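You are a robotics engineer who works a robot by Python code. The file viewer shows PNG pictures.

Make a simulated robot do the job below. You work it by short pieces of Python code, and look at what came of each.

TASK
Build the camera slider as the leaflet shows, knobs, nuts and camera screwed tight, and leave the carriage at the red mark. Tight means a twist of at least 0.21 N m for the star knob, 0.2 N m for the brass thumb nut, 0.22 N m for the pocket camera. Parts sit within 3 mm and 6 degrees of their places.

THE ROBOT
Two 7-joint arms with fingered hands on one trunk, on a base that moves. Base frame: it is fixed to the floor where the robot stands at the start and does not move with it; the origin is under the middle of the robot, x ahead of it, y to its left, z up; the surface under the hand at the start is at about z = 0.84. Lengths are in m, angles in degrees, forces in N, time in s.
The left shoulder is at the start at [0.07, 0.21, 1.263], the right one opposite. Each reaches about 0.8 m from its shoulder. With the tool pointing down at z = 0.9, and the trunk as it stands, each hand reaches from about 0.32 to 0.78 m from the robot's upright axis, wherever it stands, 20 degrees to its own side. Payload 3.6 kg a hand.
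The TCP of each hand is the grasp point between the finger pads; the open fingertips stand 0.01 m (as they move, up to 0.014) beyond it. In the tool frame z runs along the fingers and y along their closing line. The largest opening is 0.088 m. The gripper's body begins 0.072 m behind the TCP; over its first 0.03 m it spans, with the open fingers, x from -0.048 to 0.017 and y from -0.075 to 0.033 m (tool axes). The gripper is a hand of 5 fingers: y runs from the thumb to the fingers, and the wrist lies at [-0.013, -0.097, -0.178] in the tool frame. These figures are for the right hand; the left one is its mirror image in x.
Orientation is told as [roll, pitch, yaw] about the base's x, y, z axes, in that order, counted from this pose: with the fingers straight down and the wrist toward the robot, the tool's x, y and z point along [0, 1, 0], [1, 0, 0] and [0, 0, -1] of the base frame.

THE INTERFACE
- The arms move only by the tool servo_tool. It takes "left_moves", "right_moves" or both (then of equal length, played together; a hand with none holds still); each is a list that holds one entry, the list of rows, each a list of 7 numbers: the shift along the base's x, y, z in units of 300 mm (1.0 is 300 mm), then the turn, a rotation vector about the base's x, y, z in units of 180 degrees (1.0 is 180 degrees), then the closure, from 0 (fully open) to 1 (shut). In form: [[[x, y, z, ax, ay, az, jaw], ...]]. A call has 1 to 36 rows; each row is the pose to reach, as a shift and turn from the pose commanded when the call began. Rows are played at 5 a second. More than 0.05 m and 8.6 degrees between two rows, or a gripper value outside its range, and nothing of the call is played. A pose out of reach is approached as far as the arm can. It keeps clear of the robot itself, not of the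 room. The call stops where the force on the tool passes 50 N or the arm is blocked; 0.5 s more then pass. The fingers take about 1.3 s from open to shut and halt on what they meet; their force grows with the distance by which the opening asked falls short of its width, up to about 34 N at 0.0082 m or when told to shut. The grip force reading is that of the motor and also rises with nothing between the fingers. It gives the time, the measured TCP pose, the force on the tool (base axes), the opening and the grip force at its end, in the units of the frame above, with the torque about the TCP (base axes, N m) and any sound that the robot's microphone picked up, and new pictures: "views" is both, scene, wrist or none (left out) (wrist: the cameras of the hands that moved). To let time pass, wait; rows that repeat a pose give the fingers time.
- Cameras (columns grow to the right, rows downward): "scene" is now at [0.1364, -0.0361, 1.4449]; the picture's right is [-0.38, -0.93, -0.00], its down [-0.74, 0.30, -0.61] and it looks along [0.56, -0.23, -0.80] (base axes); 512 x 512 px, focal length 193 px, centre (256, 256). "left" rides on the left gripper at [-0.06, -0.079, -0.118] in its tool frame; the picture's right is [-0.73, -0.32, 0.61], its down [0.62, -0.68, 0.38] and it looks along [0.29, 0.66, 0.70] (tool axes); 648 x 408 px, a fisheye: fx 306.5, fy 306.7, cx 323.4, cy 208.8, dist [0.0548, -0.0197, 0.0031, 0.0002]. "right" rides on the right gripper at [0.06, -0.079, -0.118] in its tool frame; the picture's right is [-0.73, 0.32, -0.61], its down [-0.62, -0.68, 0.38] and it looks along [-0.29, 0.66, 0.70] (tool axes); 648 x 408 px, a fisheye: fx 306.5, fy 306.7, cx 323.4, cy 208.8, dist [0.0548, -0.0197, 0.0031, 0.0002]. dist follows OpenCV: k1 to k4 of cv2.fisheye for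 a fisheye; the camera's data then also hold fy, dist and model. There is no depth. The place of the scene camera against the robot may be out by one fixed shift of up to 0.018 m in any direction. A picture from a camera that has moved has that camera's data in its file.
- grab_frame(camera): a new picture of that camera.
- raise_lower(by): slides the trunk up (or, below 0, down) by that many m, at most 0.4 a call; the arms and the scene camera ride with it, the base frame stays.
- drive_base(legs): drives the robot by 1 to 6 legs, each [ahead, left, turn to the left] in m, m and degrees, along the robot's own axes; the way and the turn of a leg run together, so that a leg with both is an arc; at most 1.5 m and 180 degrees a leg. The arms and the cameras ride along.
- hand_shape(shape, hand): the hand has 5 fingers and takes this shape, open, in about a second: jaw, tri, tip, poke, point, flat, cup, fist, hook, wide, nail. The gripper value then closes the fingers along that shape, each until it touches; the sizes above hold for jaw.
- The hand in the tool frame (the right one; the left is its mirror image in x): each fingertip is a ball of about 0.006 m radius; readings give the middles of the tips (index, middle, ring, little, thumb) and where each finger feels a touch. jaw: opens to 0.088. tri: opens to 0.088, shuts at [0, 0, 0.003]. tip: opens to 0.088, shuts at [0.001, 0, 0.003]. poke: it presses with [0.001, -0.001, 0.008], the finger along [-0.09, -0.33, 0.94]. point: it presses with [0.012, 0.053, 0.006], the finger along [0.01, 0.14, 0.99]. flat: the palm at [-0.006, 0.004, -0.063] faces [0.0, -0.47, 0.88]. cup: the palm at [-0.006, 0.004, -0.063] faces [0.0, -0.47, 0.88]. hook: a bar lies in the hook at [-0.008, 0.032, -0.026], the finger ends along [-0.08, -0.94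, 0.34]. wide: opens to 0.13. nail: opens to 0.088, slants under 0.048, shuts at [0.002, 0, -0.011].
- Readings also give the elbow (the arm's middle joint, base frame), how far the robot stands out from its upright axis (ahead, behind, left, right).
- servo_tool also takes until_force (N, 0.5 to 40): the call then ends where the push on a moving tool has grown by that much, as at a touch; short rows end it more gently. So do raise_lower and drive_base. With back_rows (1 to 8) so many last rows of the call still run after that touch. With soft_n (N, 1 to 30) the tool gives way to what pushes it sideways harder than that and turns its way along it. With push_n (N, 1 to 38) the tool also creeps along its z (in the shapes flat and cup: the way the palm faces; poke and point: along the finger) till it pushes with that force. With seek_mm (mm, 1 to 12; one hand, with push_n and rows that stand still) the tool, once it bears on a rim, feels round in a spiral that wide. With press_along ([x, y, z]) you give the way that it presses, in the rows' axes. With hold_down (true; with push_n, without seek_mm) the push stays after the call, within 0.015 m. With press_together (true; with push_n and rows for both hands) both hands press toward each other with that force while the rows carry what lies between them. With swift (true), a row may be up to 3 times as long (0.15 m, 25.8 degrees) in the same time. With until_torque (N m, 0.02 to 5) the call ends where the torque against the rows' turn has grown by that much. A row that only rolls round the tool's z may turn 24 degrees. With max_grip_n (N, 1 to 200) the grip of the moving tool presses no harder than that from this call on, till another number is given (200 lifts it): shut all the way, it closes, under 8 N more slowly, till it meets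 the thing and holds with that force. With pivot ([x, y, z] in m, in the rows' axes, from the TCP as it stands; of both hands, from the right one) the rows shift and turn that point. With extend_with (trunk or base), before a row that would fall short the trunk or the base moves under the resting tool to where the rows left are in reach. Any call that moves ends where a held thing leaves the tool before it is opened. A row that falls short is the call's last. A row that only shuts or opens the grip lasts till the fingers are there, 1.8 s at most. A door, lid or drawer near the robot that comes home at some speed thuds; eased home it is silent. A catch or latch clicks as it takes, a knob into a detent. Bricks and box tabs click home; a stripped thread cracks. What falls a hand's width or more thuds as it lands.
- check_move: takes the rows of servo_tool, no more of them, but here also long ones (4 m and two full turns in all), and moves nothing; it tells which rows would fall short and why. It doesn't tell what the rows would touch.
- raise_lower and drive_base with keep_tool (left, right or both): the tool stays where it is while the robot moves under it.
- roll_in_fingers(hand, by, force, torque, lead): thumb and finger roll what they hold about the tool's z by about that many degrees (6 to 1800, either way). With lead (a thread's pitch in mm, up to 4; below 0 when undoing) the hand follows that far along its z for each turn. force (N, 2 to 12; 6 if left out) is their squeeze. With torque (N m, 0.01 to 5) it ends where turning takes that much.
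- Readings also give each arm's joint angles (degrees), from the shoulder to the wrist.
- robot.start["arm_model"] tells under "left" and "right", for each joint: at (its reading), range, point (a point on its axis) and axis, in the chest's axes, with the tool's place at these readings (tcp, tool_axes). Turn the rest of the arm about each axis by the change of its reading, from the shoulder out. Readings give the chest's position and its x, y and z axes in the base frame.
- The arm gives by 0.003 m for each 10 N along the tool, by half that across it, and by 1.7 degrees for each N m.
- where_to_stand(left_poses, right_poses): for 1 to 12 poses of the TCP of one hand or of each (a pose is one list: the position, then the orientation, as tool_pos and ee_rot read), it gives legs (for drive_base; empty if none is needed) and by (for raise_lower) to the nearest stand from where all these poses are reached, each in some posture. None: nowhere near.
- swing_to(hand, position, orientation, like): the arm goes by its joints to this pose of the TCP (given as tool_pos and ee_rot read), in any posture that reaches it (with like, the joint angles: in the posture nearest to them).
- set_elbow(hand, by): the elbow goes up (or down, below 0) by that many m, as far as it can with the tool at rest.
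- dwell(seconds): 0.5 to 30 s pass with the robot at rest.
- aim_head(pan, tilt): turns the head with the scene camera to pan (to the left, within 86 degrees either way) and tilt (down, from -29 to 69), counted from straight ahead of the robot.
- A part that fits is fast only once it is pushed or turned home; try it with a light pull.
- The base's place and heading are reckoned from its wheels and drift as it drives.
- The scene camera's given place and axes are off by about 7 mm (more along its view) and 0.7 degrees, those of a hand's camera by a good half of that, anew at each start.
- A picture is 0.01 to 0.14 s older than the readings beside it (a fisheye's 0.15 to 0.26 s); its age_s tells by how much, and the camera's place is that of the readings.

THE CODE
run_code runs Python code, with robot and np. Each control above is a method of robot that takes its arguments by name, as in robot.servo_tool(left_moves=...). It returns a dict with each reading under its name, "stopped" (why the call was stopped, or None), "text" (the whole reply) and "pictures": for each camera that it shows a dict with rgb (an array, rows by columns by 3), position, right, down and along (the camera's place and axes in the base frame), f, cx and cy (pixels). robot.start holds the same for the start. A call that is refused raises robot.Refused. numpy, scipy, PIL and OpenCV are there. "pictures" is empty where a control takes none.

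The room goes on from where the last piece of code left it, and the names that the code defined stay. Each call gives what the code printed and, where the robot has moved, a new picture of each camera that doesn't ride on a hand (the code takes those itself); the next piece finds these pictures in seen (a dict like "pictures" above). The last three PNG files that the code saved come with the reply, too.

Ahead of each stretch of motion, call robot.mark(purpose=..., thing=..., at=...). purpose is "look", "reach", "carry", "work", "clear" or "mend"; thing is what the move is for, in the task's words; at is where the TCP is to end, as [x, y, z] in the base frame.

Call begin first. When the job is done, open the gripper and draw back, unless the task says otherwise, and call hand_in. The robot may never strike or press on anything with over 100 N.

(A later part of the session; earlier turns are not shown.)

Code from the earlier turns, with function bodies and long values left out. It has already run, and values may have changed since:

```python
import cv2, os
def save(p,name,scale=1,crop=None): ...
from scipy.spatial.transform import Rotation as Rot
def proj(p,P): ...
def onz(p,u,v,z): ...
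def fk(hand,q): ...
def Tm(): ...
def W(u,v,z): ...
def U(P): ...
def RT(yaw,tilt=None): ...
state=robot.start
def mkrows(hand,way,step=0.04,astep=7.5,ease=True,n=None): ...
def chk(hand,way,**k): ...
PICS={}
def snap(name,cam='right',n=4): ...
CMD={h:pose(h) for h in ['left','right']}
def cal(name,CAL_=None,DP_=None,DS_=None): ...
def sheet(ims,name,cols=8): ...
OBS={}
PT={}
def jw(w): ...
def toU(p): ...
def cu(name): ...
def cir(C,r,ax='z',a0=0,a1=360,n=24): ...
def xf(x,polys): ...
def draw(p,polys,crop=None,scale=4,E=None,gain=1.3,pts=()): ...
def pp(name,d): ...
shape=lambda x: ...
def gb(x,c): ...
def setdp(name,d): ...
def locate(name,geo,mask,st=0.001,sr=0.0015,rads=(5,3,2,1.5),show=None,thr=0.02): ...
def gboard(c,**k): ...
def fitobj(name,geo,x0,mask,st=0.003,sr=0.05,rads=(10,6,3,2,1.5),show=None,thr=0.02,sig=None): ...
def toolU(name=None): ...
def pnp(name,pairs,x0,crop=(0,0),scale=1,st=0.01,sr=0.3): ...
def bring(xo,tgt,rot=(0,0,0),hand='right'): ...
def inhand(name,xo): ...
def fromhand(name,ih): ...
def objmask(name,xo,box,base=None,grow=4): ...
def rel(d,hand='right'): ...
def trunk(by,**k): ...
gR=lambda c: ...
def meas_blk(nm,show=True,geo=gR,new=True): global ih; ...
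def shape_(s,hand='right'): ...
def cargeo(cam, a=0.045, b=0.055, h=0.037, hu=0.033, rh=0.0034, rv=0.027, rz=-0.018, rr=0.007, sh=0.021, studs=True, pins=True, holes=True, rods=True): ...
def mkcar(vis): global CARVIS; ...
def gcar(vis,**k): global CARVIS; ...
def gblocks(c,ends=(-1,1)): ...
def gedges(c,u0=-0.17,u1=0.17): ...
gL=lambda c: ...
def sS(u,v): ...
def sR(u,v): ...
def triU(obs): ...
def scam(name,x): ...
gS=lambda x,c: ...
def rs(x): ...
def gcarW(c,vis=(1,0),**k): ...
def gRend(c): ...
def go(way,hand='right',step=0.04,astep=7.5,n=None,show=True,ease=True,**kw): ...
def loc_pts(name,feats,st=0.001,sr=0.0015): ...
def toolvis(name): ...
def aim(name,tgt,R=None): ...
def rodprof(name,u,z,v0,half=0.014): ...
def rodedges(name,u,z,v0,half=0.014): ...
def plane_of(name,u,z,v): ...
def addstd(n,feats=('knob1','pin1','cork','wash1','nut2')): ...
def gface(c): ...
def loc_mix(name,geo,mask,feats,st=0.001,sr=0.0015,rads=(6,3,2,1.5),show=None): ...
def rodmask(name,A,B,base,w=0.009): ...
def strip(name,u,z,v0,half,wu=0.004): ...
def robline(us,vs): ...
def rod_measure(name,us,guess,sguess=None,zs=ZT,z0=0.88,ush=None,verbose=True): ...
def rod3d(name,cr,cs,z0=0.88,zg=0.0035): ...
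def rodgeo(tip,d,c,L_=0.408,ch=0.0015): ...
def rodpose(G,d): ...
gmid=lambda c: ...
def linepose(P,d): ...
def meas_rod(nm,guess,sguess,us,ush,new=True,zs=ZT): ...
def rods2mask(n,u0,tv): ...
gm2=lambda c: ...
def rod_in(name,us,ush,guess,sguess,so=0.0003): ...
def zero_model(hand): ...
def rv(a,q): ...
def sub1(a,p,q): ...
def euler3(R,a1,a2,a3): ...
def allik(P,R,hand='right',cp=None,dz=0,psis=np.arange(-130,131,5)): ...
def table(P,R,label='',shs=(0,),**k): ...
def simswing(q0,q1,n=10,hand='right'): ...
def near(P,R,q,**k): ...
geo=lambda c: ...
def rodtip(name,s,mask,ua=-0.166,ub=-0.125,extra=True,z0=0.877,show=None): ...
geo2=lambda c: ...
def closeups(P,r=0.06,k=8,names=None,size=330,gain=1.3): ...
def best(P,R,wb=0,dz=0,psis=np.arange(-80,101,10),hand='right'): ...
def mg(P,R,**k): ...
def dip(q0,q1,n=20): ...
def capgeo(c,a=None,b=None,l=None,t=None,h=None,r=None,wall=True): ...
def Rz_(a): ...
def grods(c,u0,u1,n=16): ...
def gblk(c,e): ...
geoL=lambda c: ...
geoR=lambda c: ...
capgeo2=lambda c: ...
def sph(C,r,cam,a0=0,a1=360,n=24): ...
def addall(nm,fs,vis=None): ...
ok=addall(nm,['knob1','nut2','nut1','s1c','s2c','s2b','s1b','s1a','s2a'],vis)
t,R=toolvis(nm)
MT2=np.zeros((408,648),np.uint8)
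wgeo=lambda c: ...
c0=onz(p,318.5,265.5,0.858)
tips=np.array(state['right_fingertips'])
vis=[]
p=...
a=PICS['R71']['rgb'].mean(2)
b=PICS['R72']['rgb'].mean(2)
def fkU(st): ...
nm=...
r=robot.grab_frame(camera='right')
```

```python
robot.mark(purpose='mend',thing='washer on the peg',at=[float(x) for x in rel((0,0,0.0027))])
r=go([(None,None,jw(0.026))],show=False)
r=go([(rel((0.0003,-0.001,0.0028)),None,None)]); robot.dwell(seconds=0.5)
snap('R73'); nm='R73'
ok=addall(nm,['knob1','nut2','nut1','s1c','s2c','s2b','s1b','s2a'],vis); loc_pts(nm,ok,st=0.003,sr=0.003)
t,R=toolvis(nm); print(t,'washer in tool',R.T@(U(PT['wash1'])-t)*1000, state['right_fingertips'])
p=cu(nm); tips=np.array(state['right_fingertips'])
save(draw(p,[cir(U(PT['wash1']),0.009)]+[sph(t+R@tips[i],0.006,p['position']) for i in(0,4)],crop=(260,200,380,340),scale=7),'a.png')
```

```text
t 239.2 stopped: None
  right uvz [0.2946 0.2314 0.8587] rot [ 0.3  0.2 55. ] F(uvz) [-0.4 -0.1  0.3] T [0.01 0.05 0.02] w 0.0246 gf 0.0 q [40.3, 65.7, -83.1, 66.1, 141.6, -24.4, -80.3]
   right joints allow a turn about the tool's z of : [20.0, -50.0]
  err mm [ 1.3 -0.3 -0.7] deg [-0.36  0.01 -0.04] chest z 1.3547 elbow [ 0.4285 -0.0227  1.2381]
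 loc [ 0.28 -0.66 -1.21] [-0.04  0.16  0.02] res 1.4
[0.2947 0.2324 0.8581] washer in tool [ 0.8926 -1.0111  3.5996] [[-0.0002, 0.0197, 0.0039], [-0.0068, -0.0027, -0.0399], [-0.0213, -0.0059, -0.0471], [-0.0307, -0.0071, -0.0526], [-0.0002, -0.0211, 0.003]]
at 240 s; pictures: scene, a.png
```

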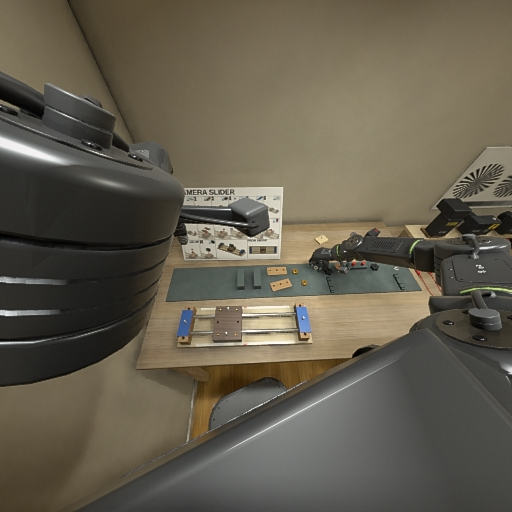

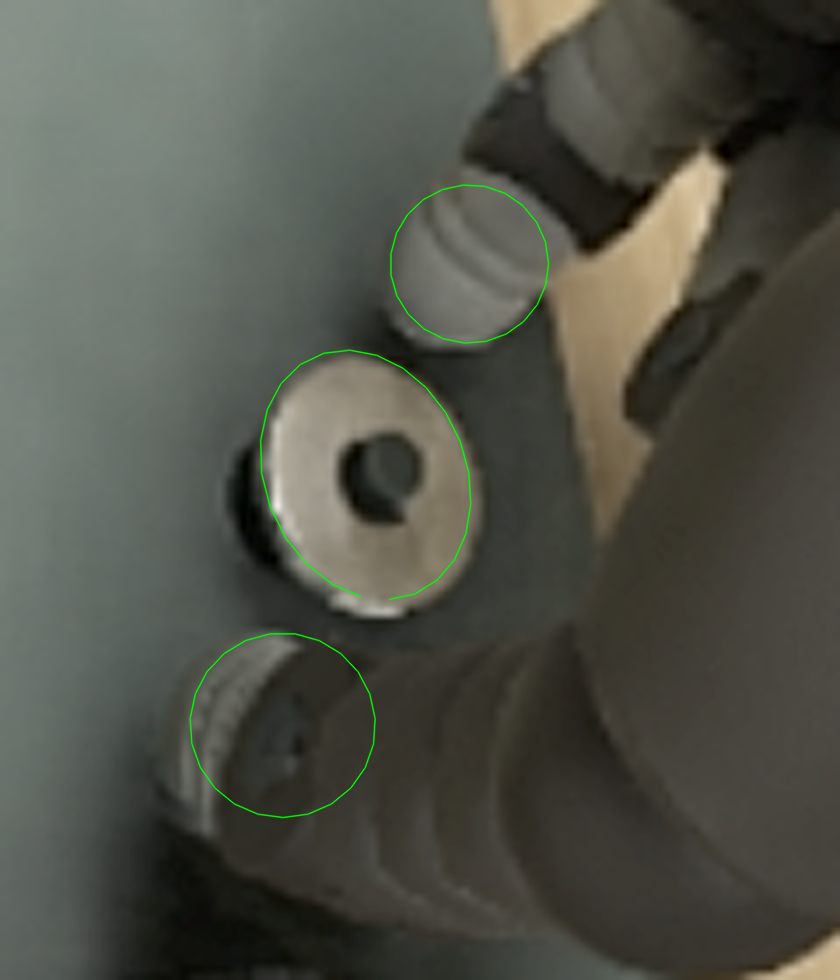

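```python
def loc_rob(nm,fs,**k):
    fs=list(fs)
    for it in range(3):
        loc_pts(nm,fs,**k); p=cal(nm); e={f:np.linalg.norm(proj(p,PT[f])-OBS[(f,nm)]) for f in fs}; w=max(e,key=e.get)
        if e[w]<0.7 or len(fs)<=4: break
        print('  drop',w,round(e[w],2)); fs.remove(w)
loc_rob(nm,ok,st=0.003,sr=0.003); t,R=toolvis(nm); wz=R.T@(U(PT['wash1'])-t); print(wz*1000)
r=go([(rel((0,0,0.0044-wz[2])),None,None)],show=False)
r=go([(None,None,1.0)],max_grip_n=3)
robot.dwell(seconds=0.5); snap('R74'); nm='R74'
ok=addall(nm,['knob1','nut2','nut1','s1c','s2c','s2b','s1b','s2a'],vis); loc_rob(nm,ok,st=0.003,sr=0.003)
t,R=toolvis(nm); print(t,'washer in tool',R.T@(U(PT['wash1'])-t)*1000, state['right_fingertips'])
p=cu(nm); tips=np.array(state['right_fingertips'])
save(draw(p,[cir(U(PT['wash1']),0.009)],crop=(260,200,380,340),scale=7),'a.png')
```

```text
loc [ 0.28 -0.66 -1.21] [-0.04  0.16  0.02] res 1.4
  drop nut2 1.42
 loc [-0.06 -0.96 -0.87] [-0.03  0.05 -0.05] res 0.39
[ 0.6882 -0.875   3.8949]
t 241.8 stopped: None
  right uvz [0.2934 0.2335 0.8604] rot [ 0.3  0.2 55. ] F(uvz) [-1.2  1.3  1.4] T [0.02 0.02 0.  ] w 0.0085 gf 2.9 q [40.3, 65.9, -83.2, 66.4, 141.5, -24.4, -80.1]
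   left_mean force : [0.02, 0.02, -0.21]
   right_mean force : [0.59, 0.58, 0.55]
   right_touch : [[-0.0008, 0.0077, 0.0031], None, None, None, [-0.0001, -0.0091, 0.004]]
   right joints allow a turn about the tool's z of : [20.0, -50.0]
  err mm [0.1 1.8 0.5] deg [-0.36  0.01 -0.04] chest z 1.3545 elbow [ 0.4308 -0.0217  1.2419]
 loc [-0.37  0.06 -0.13] [-0.02  0.09 -0.1 ] res 0.27
[0.2944 0.232  0.8594] washer in tool [ 0.3446 -1.0208  4.9157] [[0.0004, 0.0115, 0.0044], [-0.0068, -0.0033, -0.0422], [-0.021, -0.0064, -0.0495], [-0.0314, -0.0072, -0.0543], [-0.0003, -0.0126, 0.004]]
at 242 s; pictures: scene, a.png
```

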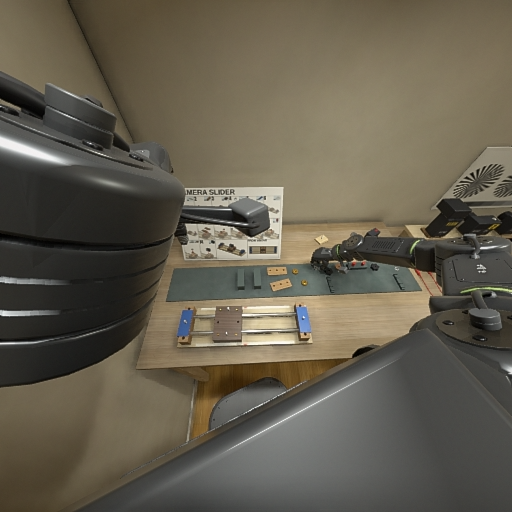

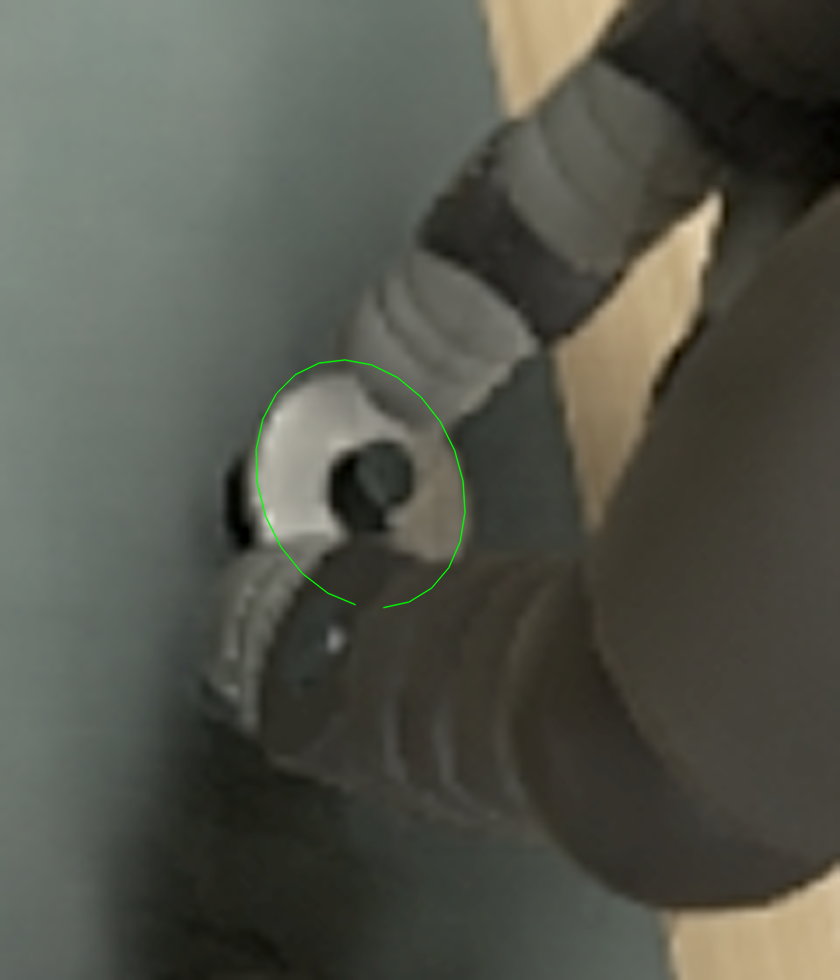

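```python
robot.mark(purpose='carry',thing='washer for the left stud',at=[float(x) for x in W(-0.19,0,0.913)])
r=go([(rel((0,0,0.008)),None,None,0.004),(rel((0,0,0.03)),None,None,0.011)]); snap('R75')
print(r['right_fingertips'])
save(np.hstack([draw(cu(n),[np.zeros((2,3))],crop=(270,220,370,320),scale=8) for n in('R74','R75')]),'a.png')
```

```text
t 243.5 stopped: stopped in row 4 (right hand): the held thing left the tool; the commanded pose is now the measured one
  right uvz [0.2941 0.232  0.8693] rot [ 0.3  0.2 55. ] F(uvz) [ 0.1  0.3 -0.2] T [ 0.03  0.   -0.02] w 0.0055 gf 2.8 q [41.2, 67.3, -83.5, 68.5, 139.6, -24.1, -77.7]
   right joints allow a turn about the tool's z of : [20.0, -50.0]
   stopped in row 4 (right hand) : the held thing left the tool; the commanded pose is now the measured one
  (CMD reset to measured)
  err mm [  0.8   0.3 -20.6] deg [-0.36  0.01 -0.04] chest z 1.3545 elbow [ 0.4308 -0.0209  1.2466]
[[0.0011, 0.0033, 0.0033], [-0.0066, -0.0032, -0.0438], [-0.0211, -0.0055, -0.0509], [-0.0303, -0.0059, -0.0557], [-0.0009, -0.0091, 0.0023]]
at 243 s; pictures: scene, a.png
```

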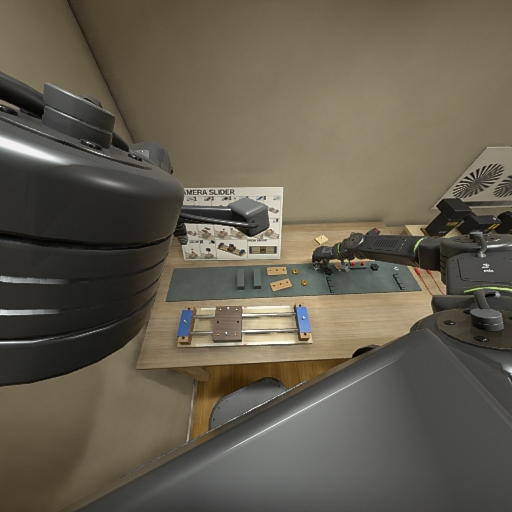

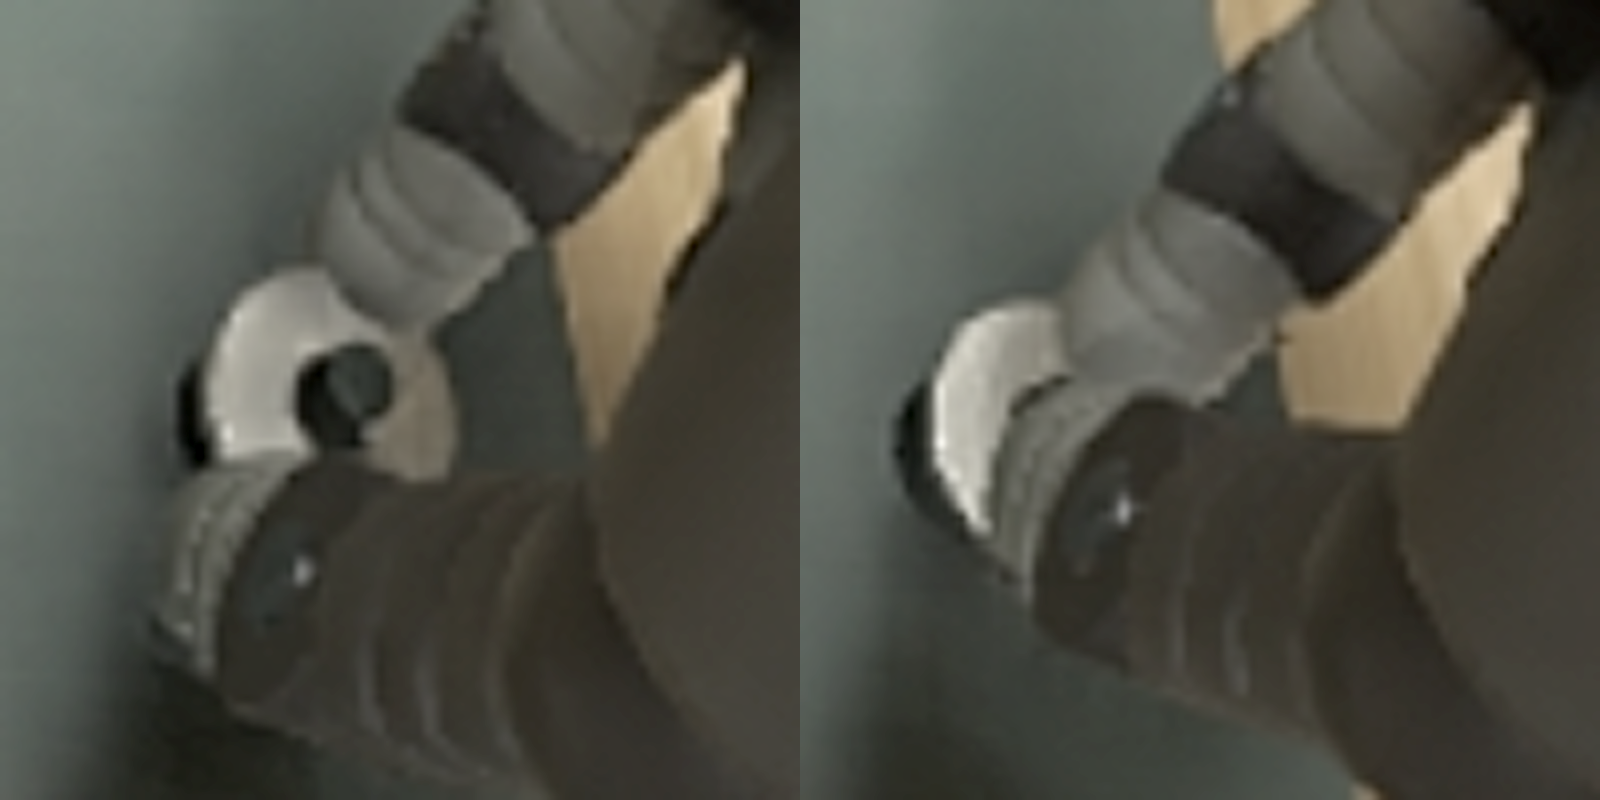

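```python
pos=rel((0,0,0.019))
robot.mark(purpose='mend',thing='washer on the peg',at=[float(x) for x in pos])
r=go([(pos,None,jw(0.02))],show=False)
shape_('nail')
r=go([(None,None,jw(0.028))]); robot.dwell(seconds=0.5)
snap('R76'); nm='R76'; print(state['right_fingertips'])
ok=addall(nm,['knob1','nut2','nut1','s1c','s2c','s2b','s1b','s2a','wash1'],vis); loc_rob(nm,[f for f in ok if f!='wash1'],st=0.003,sr=0.003)
t,R=toolvis(nm); print(t,'washer',U(onz(cal(nm),*OBS[('wash1',nm)],0.8545)))
p=cu(nm); tips=np.array(state['right_fingertips'])
save(draw(p,[cir(U(PT['wash1']),0.009)]+[sph(t+R@tips[i],0.006,p['position']) for i in(0,4)],crop=(260,180,420,350),scale=6,gain=1.7),'a.png')
snap('S76','scene',8); c=proj(cu('S76'),t).round().astype(int); save(PICS['S76'],'b.png',12,(c[0]-30,c[1]-30,c[0]+40,c[1]+25))
```

```text
t 245.5 stopped: None
  right uvz [0.2939 0.2317 0.8876] rot [ 0.3  0.2 55. ] F(uvz) [-0.4  0.2  0.9] T [-0.02 -0.01  0.06] w 0.0818 gf 0.1 q [43.8, 70.2, -85.0, 72.7, 136.3, -23.9, -73.2]
[[0.0012, 0.0476, 0.0025], [-0.007, -0.0029, -0.0402], [-0.0213, -0.0059, -0.0466], [-0.0309, -0.0071, -0.0517], [-0.0002, -0.0485, 0.0024]]
t 247.3 stopped: None
  right uvz [0.2939 0.2317 0.8876] rot [ 0.3  0.2 55. ] F(uvz) [-0.4 -0.5  0.2] T [-0.02 -0.02  0.02] w 0.0311 gf 0.1 q [43.8, 70.2, -85.0, 72.7, 136.3, -23.9, -73.2]
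   left_mean force : [0.0, -0.14, 0.15]
   right_mean force : [-0.11, 0.06, -0.01]
   right joints allow a turn about the tool's z of : [10.0, -60.0]
  err mm [-0.2 -0.3 -0.7] deg [0. 0. 0.] chest z 1.3545 elbow [ 0.4433 -0.0272  1.2608]
[[0.0012, 0.0201, -0.0106], [-0.007, -0.0029, -0.0402], [-0.0213, -0.0059, -0.0466], [-0.0309, -0.0071, -0.0517], [0.0015, -0.022, -0.0119]]
 loc [ 1.01 -0.06 -1.43] [-0.02  0.23 -0.06] res 1.64
  drop nut2 1.71
 loc [ 0.49 -0.4  -0.96] [-0.01  0.08 -0.14] res 0.33
[0.2952 0.231  0.8869] washer [0.2959 0.2313 0.8545]
at 248 s; pictures: scene, a.png, b.png
```

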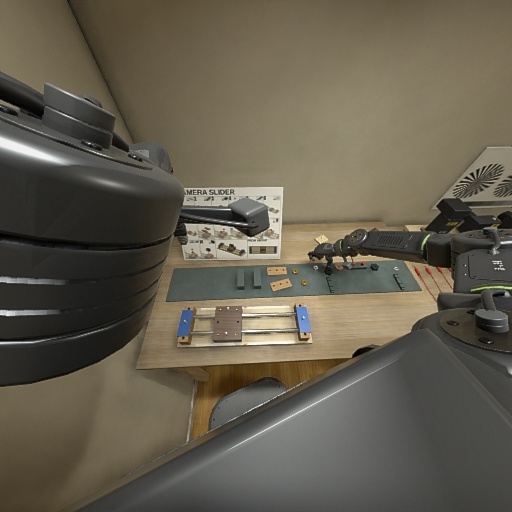

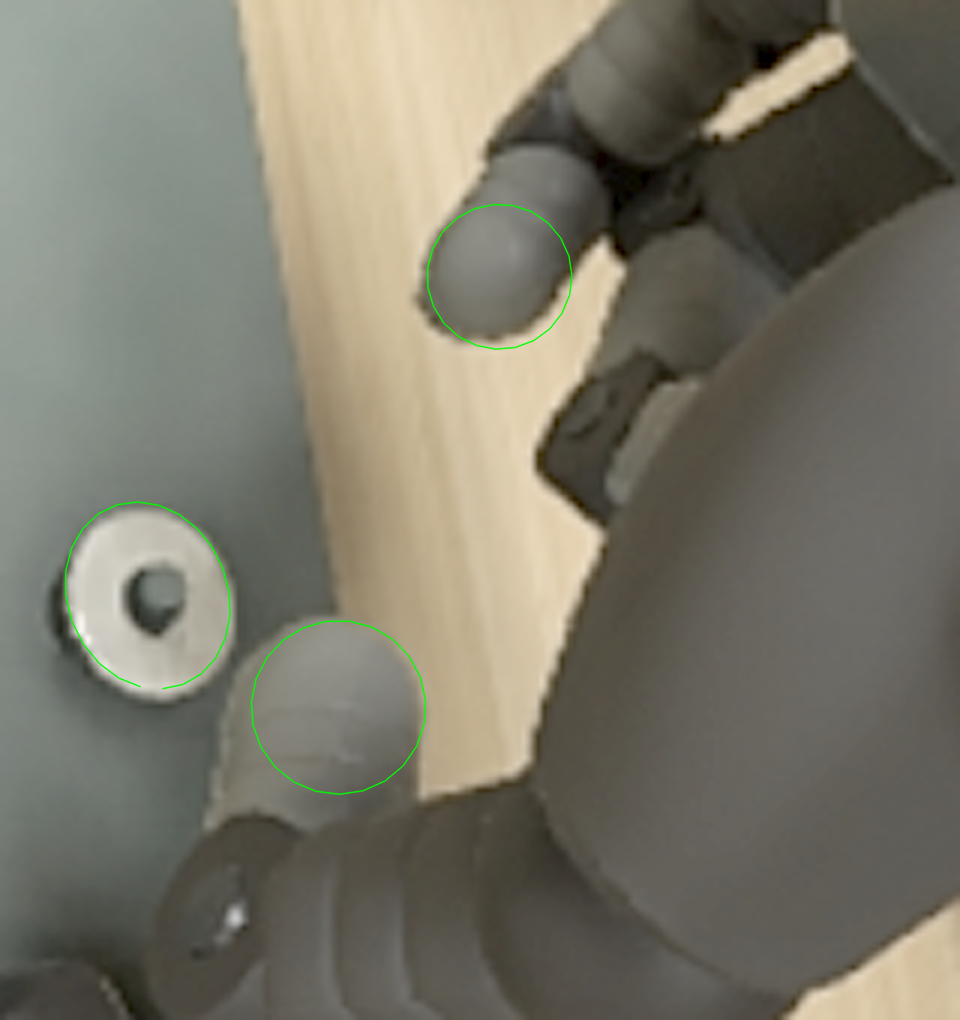

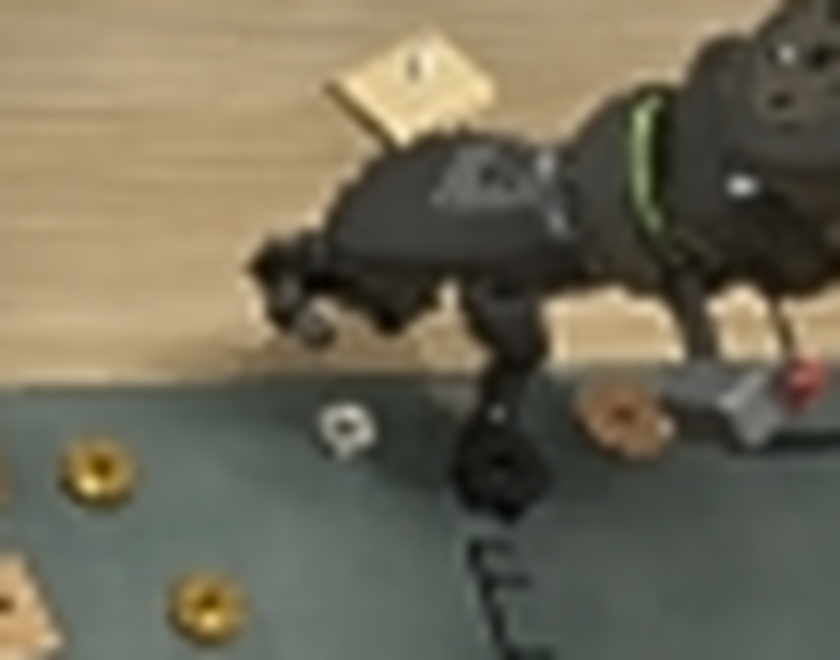

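```python
snap('R76b',n=16)
im=PICS['R76b']['rgb']
def zoom(im,box,s,g=1.5):
    z=cv2.resize(im[box[1]:box[3],box[0]:box[2]],None,fx=s,fy=s,interpolation=cv2.INTER_LANCZOS4); return (255*(z/255.)**(1/g)).astype(np.uint8)
save(np.hstack([zoom(im,(318,190,378,250),13),zoom(im,(282,272,342,332),13)]),'a.png')
snap('L76','left',8); p=cu('L76'); c=proj(p,t); print(c); save(PICS['L76'],'b.png',2)
```

```text
[695.4702 238.1564]
at 248 s; pictures: a.png, b.png
```

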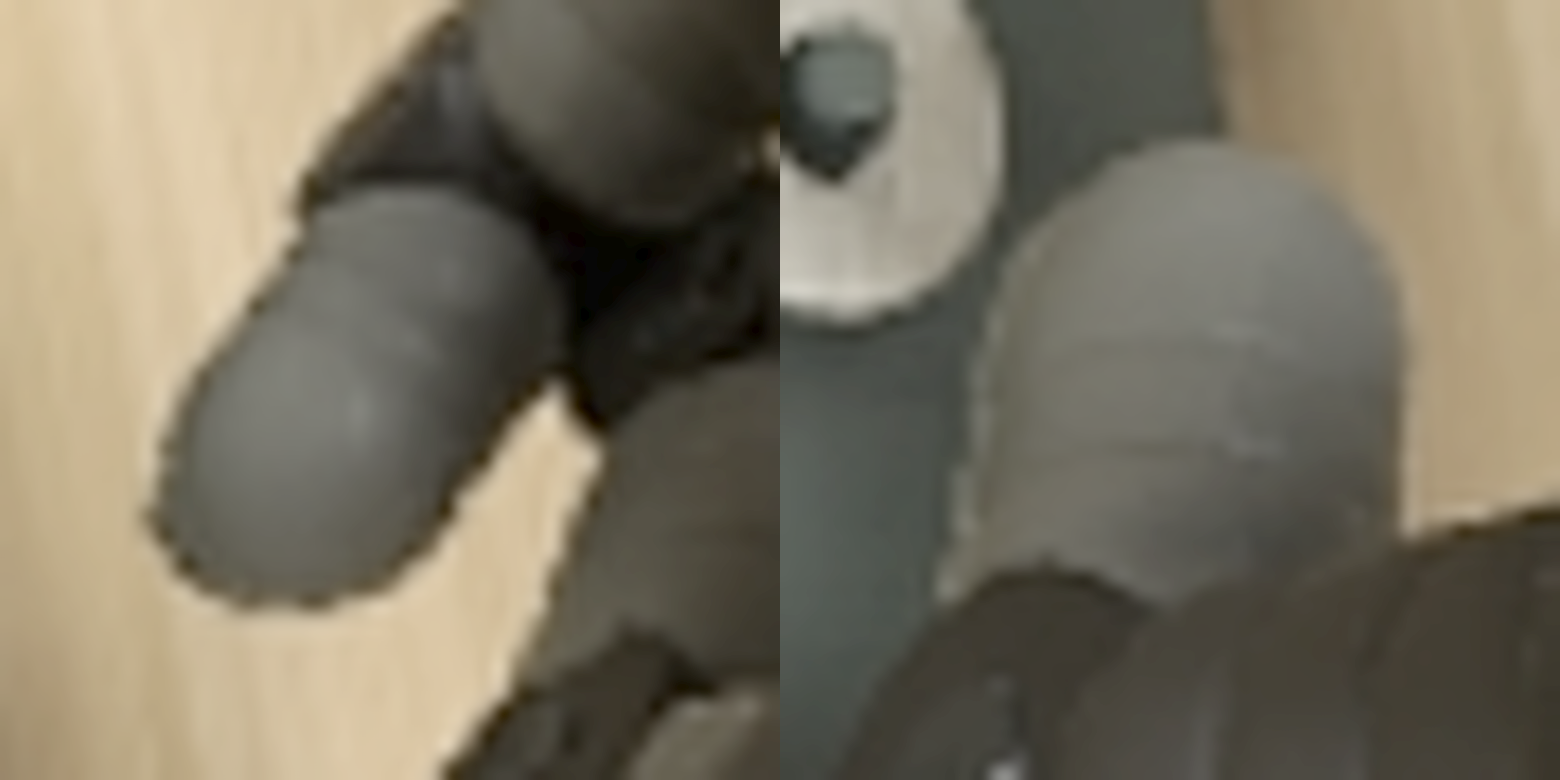

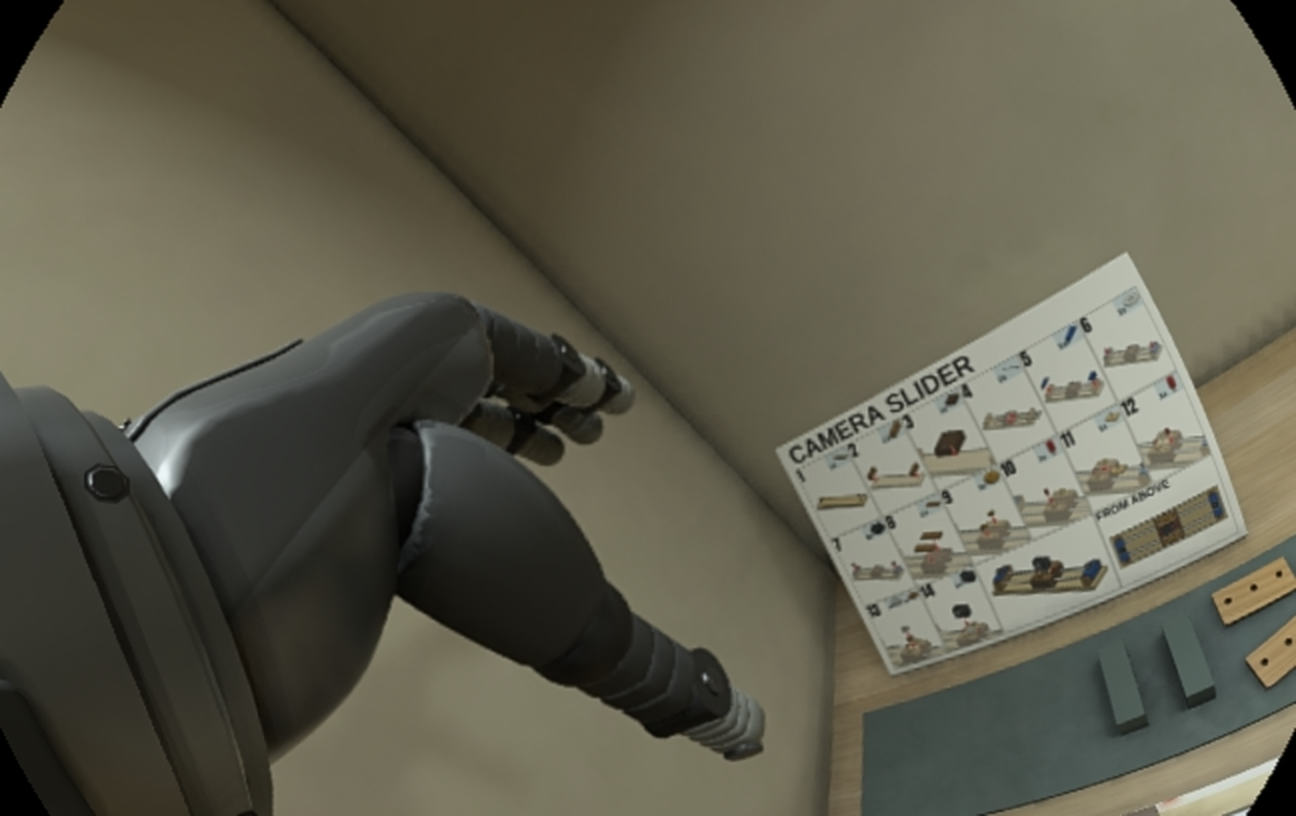

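```python
Rw=RT(15); RwU=Tm().T@Rw
tg=np.array([0.2954,0.2312,0.856])-RwU@np.array([0.0018,-0.0012,0])
pos,Rc=aim('R76',tg,Rw)
robot.mark(purpose='reach',thing='washer on the peg',at=[float(x) for x in pos])
r=go([(pos+[0,0,0.012],Rw,None),(pos,Rw,None,0.008)]); robot.dwell(seconds=0.5)
snap('R77'); nm='R77'
ok=addall(nm,['knob1','nut2','nut1','s1c','s2c','s2b','s1b','s2a','s1a','wash1'],vis); print(ok); loc_rob(nm,[f for f in ok],st=0.002,sr=0.003)
t,R=toolvis(nm); print(t,'peg in tool',R.T@(U(PT['wash1'])-t)*1000, state['right_fingertips'])
p=cu(nm); tips=np.array(state['right_fingertips'])
save(draw(p,[cir(U(PT['wash1']),0.009)]+[sph(t+R@tips[i],0.006,p['position']) for i in(0,4)],crop=(260,180,420,350),scale=6,gain=1.7),'a.png')
```

```text
t 250.0 stopped: None
  right uvz [0.2965 0.2327 0.8556] rot [-0.2  0.1 15. ] F(uvz) [0.5 0.2 0.1] T [-0.03 -0.01  0.01] w 0.0306 gf 0.1 q [79.2, 60.1, -145.5, 82.5, 158.1, 18.9, -39.9]
   right joints allow a turn about the tool's z of : [0.0, -10.0]
  err mm [ 0.4 -0.9 -1.6] deg [-0.04 -0.22 -0.04] chest z 1.3526 elbow [0.3979 0.0288 1.2967]
['knob1', 'nut2', 'nut1', 's1c', 's2c', 's2b', 'wash1']
 loc [ 0.67 -0.45 -0.07] [-0.16 -0.04 -0.06] res 1.0
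  drop knob1 1.0
 loc [ 0.84 -0.47 -0.63] [-0.11  0.13 -0.07] res 0.49
[0.2982 0.2331 0.8546] peg in tool [ 3.5988 -1.0884  0.1279] [[0.0012, 0.0201, -0.0106], [-0.007, -0.0029, -0.0402], [-0.0213, -0.0059, -0.0466], [-0.0309, -0.0071, -0.0517], [0.001, -0.0203, -0.0122]]
at 250 s; pictures: scene, a.png
```

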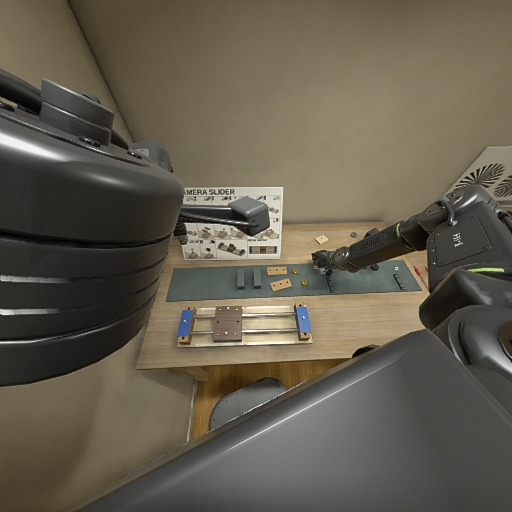

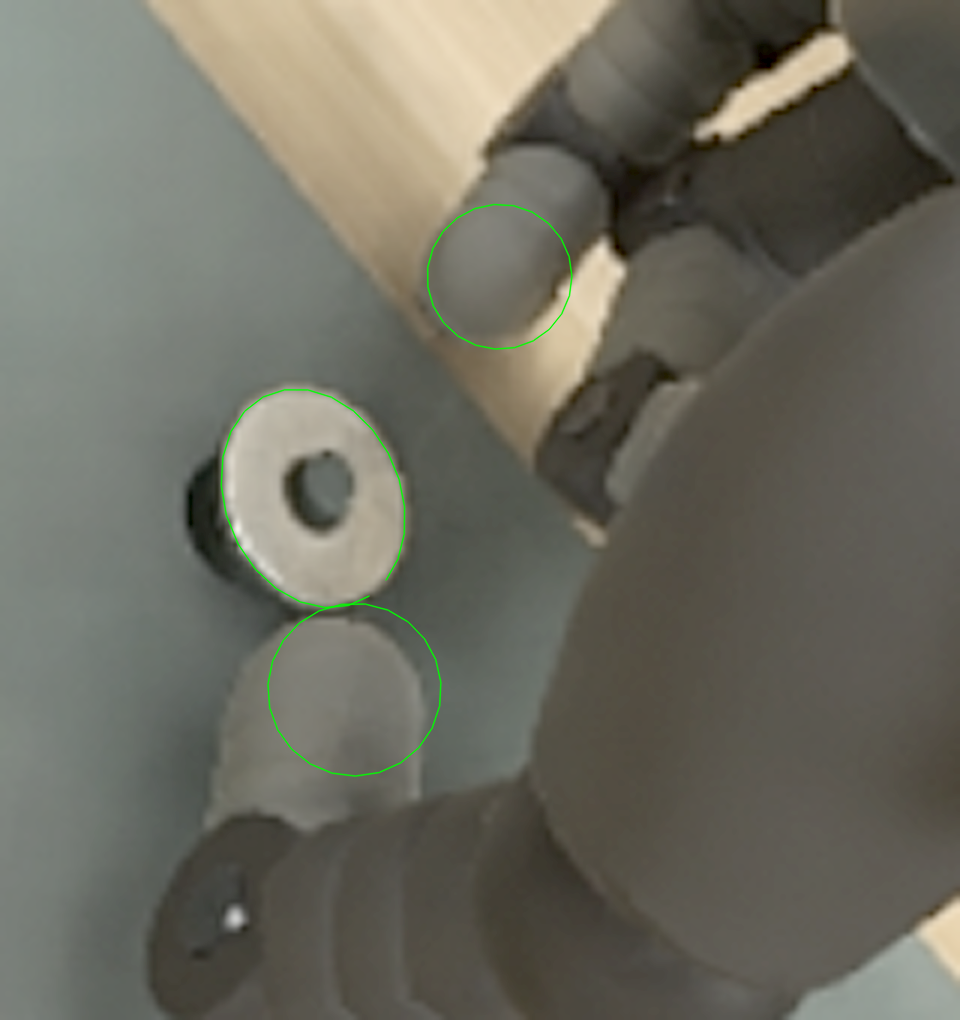

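```python
def branches(P,R,psis=np.arange(-60,71,10),dz=0):
    for x in allik(P,R,psis=psis,dz=dz):
        if x[1]==0: print('  psi',x[0],'NF'[x[2]],'mg %.0f'%x[3],x[4].round(),x[5].round(2))
branches(*CMD['right'])
chk('right',[(rel((-0.001,0,-0.016)),None,None,0.004)])
chk('right',[(rel((0,0,0.06)),None,None),(W(0.1,0.14,0.95),RT(50),None),(W(-0.19,0,0.94),RT(80),None)])
chk('right',[(rel((0,0,0.06)),None,None),(W(0.1,0.14,0.95),RT(15),None),(W(-0.19,0,0.94),RT(50),None)])
chk('right',[(rel((0,0,0.06)),None,None),(W(0.19,0,0.93),RT(15),None)])
```

```text
psi -60 N mg 35 [ -4.  32.   7.  82.  37. -46.  -7.] [ 0.37 -0.14  1.09]
  psi -60 F mg -1 [  -4.   32.    7.   82. -143.   46.  173.] [ 0.37 -0.14  1.09]
  psi -50 N mg 39 [ -4.  39.   0.  82.  39. -42.   1.] [ 0.39 -0.13  1.11]
  psi -50 F mg -7 [  -4.   39.    0.   82. -141.   42. -179.] [ 0.39 -0.13  1.11]
  psi -40 N mg 43 [ -4.  45.  -8.  82.  40. -38.   9.] [ 0.41 -0.12  1.13]
  psi -40 F mg 1 [  -4.   45.   -8.   82. -140.   38. -171.] [ 0.41 -0.12  1.13]
  psi -30 N mg 48 [ -2.  51. -17.  82.  41. -33.  17.] [ 0.43 -0.11  1.15]
  psi -30 F mg 9 [  -2.   51.  -17.   82. -139.   33. -163.] [ 0.43 -0.11  1.15]
  psi -20 N mg 52 [  2.  57. -29.  82.  40. -29.  27.] [ 0.44 -0.09  1.18]
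  psi -20 F mg 19 [   2.   57.  -29.   82. -140.   29. -153.] [ 0.44 -0.09  1.18]
  psi -10 N mg 56 [ 10.  62. -43.  82.  37. -25.  39.] [ 0.44 -0.07  1.2 ]
  psi -10 F mg 21 [  10.   62.  -43.   82. -143.   25. -141.] [ 0.44 -0.07  1.2 ]
  psi 0 N mg 60 [ 22.  66. -61.  82.  31. -21.  53.] [ 0.44 -0.05  1.22]
  psi 0 F mg 15 [  22.   66.  -61.   82. -149.   21. -127.] [ 0.44 -0.05  1.22]
  psi 10 N mg 62 [ 37.  68. -83.  82.  22. -18.  71.] [ 0.44 -0.03  1.24]
  psi 10 F mg 6 [  37.   68.  -83.   82. -158.   18. -109.] [ 0.44 -0.03  1.24]
  psi 20 N mg 40 [  54.   68. -107.   82.    8.  -16.   93.] [ 0.43 -0.01  1.26]
  psi 20 F mg -8 [  54.   68. -107.   82. -172.   16.  -87.] [ 0.43 -0.01  1.26]
  psi 30 N mg 19 [  69.   65. -128.   82.   -7.  -16.  117.] [0.42 0.01 1.28]
  psi 30 F mg -9 [  69.   65. -128.   82.  173.   16.  -63.] [0.42 0.01 1.28]
  psi 40 N mg 3 [  78.   60. -144.   82.  -21.  -18.  139.] [0.4  0.03 1.3 ]
  psi 40 F mg 3 [  78.   60. -144.   82.  159.   18.  -41.] [0.4  0.03 1.3 ]
  psi 50 N mg -10 [  84.   55. -157.   82.  -31.  -21.  157.] [0.38 0.05 1.31]
  psi 50 F mg -10 [  84.   55. -157.   82.  149.   21.  -23.] [0.38 0.05 1.31]
  psi 60 N mg -20 [  88.   49. -167.   82.  -37.  -25.  171.] [0.35 0.06 1.32]
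  psi 60 F mg -20 [  88.   49. -167.   82.  143.   25.   -9.] [0.35 0.06 1.32]
  psi 70 N mg -28 [  89.   42. -175.   82.  -40.  -29. -177.] [0.33 0.07 1.32]
  psi 70 F mg -28 [  89.   42. -175.   82.  140.   29.    3.] [0.33 0.07 1.32]
5 every row is in reach
right fingertips at the last pose, as now bent (base frame): [[0.58, -0.445, 0.851], [0.555, -0.45, 0.88], [0.551, -0.464, 0.887], [0.549, -0.473, 0.892], [0.538, -0.44, 0.852]]
17 right hand would fall short: row 1, 2, 3, 4, 5, 6, 7, 8, 9, 10, 11, 12, 13, 14, 15, 16, 17 (row 1: joint 3, 5 at its end (1 is at the shoulder); short by 0.007 m and 0.0 degrees; another posture of the arm reaches the last pose; with extend_with the robot looks for a place from which the rows are in reach)
right fingertips at the last pose, as now bent (base frame): [[0.521, 0.112, 0.95], [0.516, 0.087, 0.979], [0.526, 0.077, 0.986], [0.534, 0.071, 0.991], [0.5, 0.075, 0.951]]
17 right hand would fall short: row 1, 2, 3, 4, 5, 6, 7, 8, 9, 10, 11, 12, 13, 14, 15, 16, 17 (row 1: joint 3, 5 at its end (1 is at the shoulder); short by 0.007 m and 0.0 degrees; another posture of the arm reaches the last pose; with extend_with the robot looks for a place from which the rows are in reach)
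right fingertips at the last pose, as now bent (base frame): [[0.529, 0.104, 0.95], [0.512, 0.085, 0.979], [0.516, 0.072, 0.986], [0.521, 0.063, 0.991], [0.493, 0.084, 0.951]]
9 right hand would fall short: row 1, 2, 3, 4, 5, 6, 7, 8, 9 (row 1: joint 3, 5 at its end (1 is at the shoulder); short by 0.007 m and 0.0 degrees; another posture of the arm reaches the last pose; with extend_with the robot looks for a place from which the rows are in reach)
right fingertips at the last pose, as now bent (base frame): [[0.398, -0.264, 0.94], [0.374, -0.269, 0.969], [0.369, -0.283, 0.976], [0.367, -0.293, 0.981], [0.357, -0.26, 0.941]]
at 250 s; pictures: scene
```

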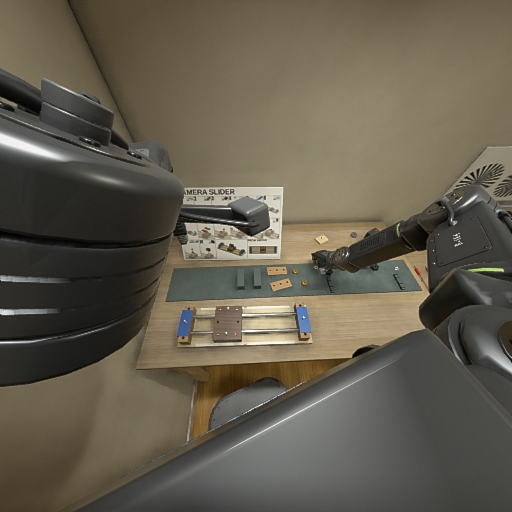

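```python
def chk2(way,**k):
    rows,_=mkrows('right',way,**k); r=robot.check_move(right_moves=[rows]); print(len(rows),r['text'].split('\n')[0][:260]); return r
for yw in (55,80):
    r=chk2([(rel((0,0,0.006)),None,None),(rel((0,0,0.025)),RT(35),None),(rel((-0.01,-0.005,0.05)),RT(yw),None),(W(0.1,0.14,0.95),RT(70),None),(W(-0.19,0,0.94),RT(80),None)])
    r=chk2([(rel((0,0,0.006)),None,None),(rel((0,0,0.025)),RT(35),None),(rel((-0.01,-0.005,0.05)),RT(yw),None)])
r=chk2([(rel((0,0,0.02)),None,None,0.005)]); r=chk2([(rel((0,0,0.012)),None,None,0.004)])
print([k for k in r])
```

```text
22 every row is in reach
7 every row is in reach
25 every row is in reach
10 every row is in reach
4 every row is in reach
3 every row is in reach
['stopped', 'text', 'every row is in reach', 'right fingertips at the last pose, as now bent (base frame)', 'pictures']
at 250 s; pictures: scene
```

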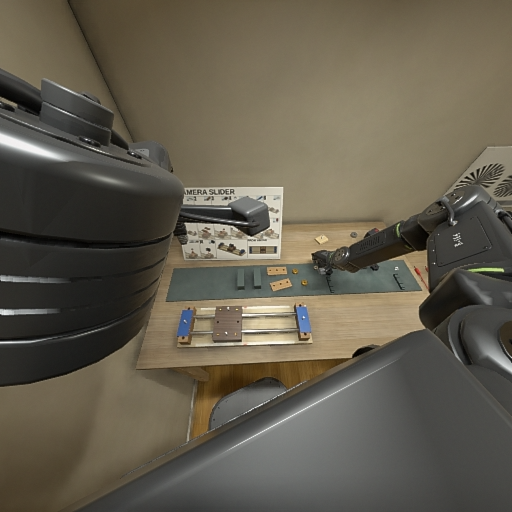

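```python
r=go([(rel((-0.0014,-0.0004,-0.004)),None,None,0.004),(rel((-0.0014,-0.0004,-0.019)),None,None,0.002)],until_force=2)
print(r['right_fingertips'],r.get('right_touch'))
robot.dwell(seconds=0.5)
snap('R78'); nm='R78'
ok=addall(nm,['knob1','nut2','nut1','s1c','s2c','s2b','s1b','s2a','s1a','wash1'],vis); print(ok); loc_rob(nm,[f for f in ok],st=0.002,sr=0.003)
t,R=toolvis(nm); print(t,'peg in tool',R.T@(U(PT['wash1'])-t)*1000, state['right_fingertips'])
p=cu(nm); tips=np.array(state['right_fingertips'])
save(draw(p,[cir(U(PT['wash1']),0.009)]+[sph(t+R@tips[i],0.006,p['position']) for i in(0,4)],crop=(260,180,420,350),scale=6,gain=1.7),'a.png')
```

```text
t 253.1 stopped: stopped in row 10 (right hand): the force on the tool changed by as much as was asked; the commanded pose now lies on the row's line, as far along as the tool got
  right uvz [0.2949 0.233  0.8412] rot [-0.2  0.  15.1] F(uvz) [-1.1  0.1  2.6] T [-0.    0.01  0.04] w 0.0291 gf 0.1 q [74.5, 58.8, -142.1, 79.3, 155.4, 18.9, -37.3]
   right_touch : [[0.0046, 0.0185, -0.0053], None, None, None, None]
   right joints allow a turn about the tool's z of : [0.0, -10.0]
   stopped in row 10 (right hand) : the force on the tool changed by as much as was asked; the commanded pose now lies on the row's line, as far along as the tool got
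  (CMD reset to measured)
  err mm [ 0.2 -0.2  3. ] deg [ 0.05 -0.19  0.06] chest z 1.3526 elbow [0.3907 0.0321 1.2867]
[[0.0029, 0.0196, -0.0106], [-0.007, -0.0029, -0.0402], [-0.0213, -0.0059, -0.0466], [-0.0309, -0.0071, -0.0517], [0.001, -0.0203, -0.0122]] [[0.0046, 0.0185, -0.0053], None, None, None, None]
['knob1', 'nut2', 'nut1', 's1c', 's2c', 'wash1']
 loc [ 0.56 -0.56  0.13] [-0.14 -0.17 -0.07] res 1.22
  drop knob1 1.51
 loc [ 0.82 -0.37 -0.48] [-0.12  0.05 -0.01] res 0.57
[0.296  0.2326 0.8403] peg in tool [  1.4191  -1.2735 -14.2154] [[0.0029, 0.0196, -0.0106], [-0.007, -0.0029, -0.0402], [-0.0213, -0.0059, -0.0466], [-0.0309, -0.0071, -0.0517], [0.001, -0.0203, -0.0122]]
at 254 s; pictures: scene, a.png
```

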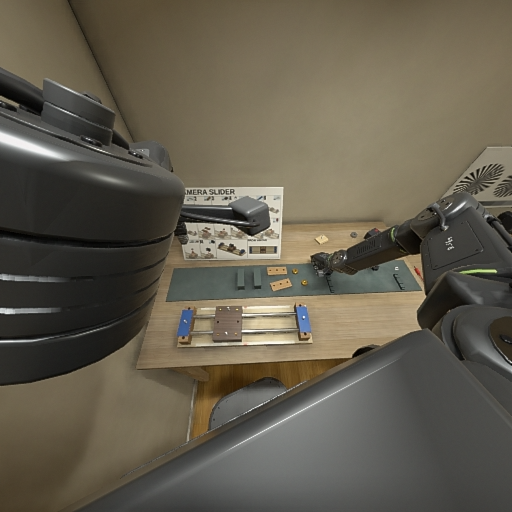

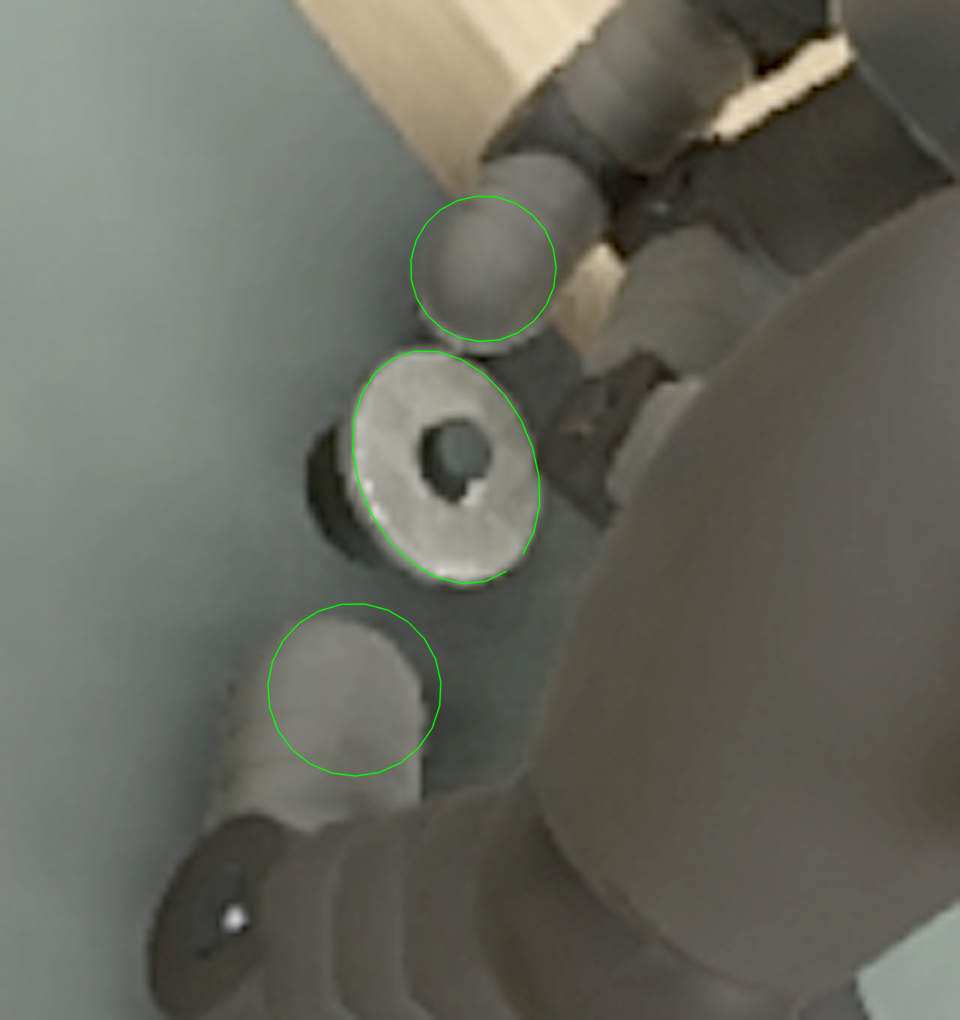

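```python
r=go([(rel((0,0,0.0066)),None,None,0.004)]); robot.dwell(seconds=0.5)
snap('R79'); nm='R79'
ok=addall(nm,['nut2','nut1','s1c','s2c','s2b','s1b','s2a','s1a','wash1'],vis); print(ok); loc_rob(nm,[f for f in ok],st=0.002,sr=0.002)
t,R=toolvis(nm); print(t,'peg in tool',R.T@(U(PT['wash1'])-t)*1000, state['right_fingertips'])
print(fkU(state)-fkU(PICS['R78']['state']))
p=cu(nm); tips=np.array(state['right_fingertips'])
save(draw(p,[cir(U(PT['wash1']),0.009)]+[sph(t+R@tips[i],0.006,p['position']) for i in(0,4)],crop=(260,180,420,350),scale=6,gain=1.7),'a.png')
```

```text
t 254.9 stopped: None
  right uvz [0.2952 0.2317 0.8466] rot [-0.2  0.1 15.1] F(uvz) [ 0.6 -0.4 -0.7] T [ 0.03  0.   -0.02] w 0.0299 gf 0.0 q [76.4, 59.2, -143.5, 80.7, 156.6, 19.1, -38.3]
   right joints allow a turn about the tool's z of : [0.0, -10.0]
  err mm [ 0.3 -1.3 -1.2] deg [-0.1  -0.03  0.  ] chest z 1.3528 elbow [0.3918 0.0294 1.2905]
['nut2', 'nut1', 's1c', 's2c', 's2b', 'wash1']
 loc [ 0.46 -0.39 -0.32] [-0.04  0.2   0.07] res 2.08
  drop nut2 2.1
 loc [-0.14 -0.55 -0.17] [-0.04  0.07 -0.06] res 0.58
[0.2963 0.2323 0.8454] peg in tool [ 1.5525 -0.8527 -9.1058] [[0.0013, 0.0211, -0.011], [-0.007, -0.0029, -0.0402], [-0.0213, -0.0059, -0.0466], [-0.0309, -0.0071, -0.0517], [0.001, -0.0203, -0.0122]]
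[-0.0008  0.0015  0.006 ]
at 255 s; pictures: scene, a.png
```

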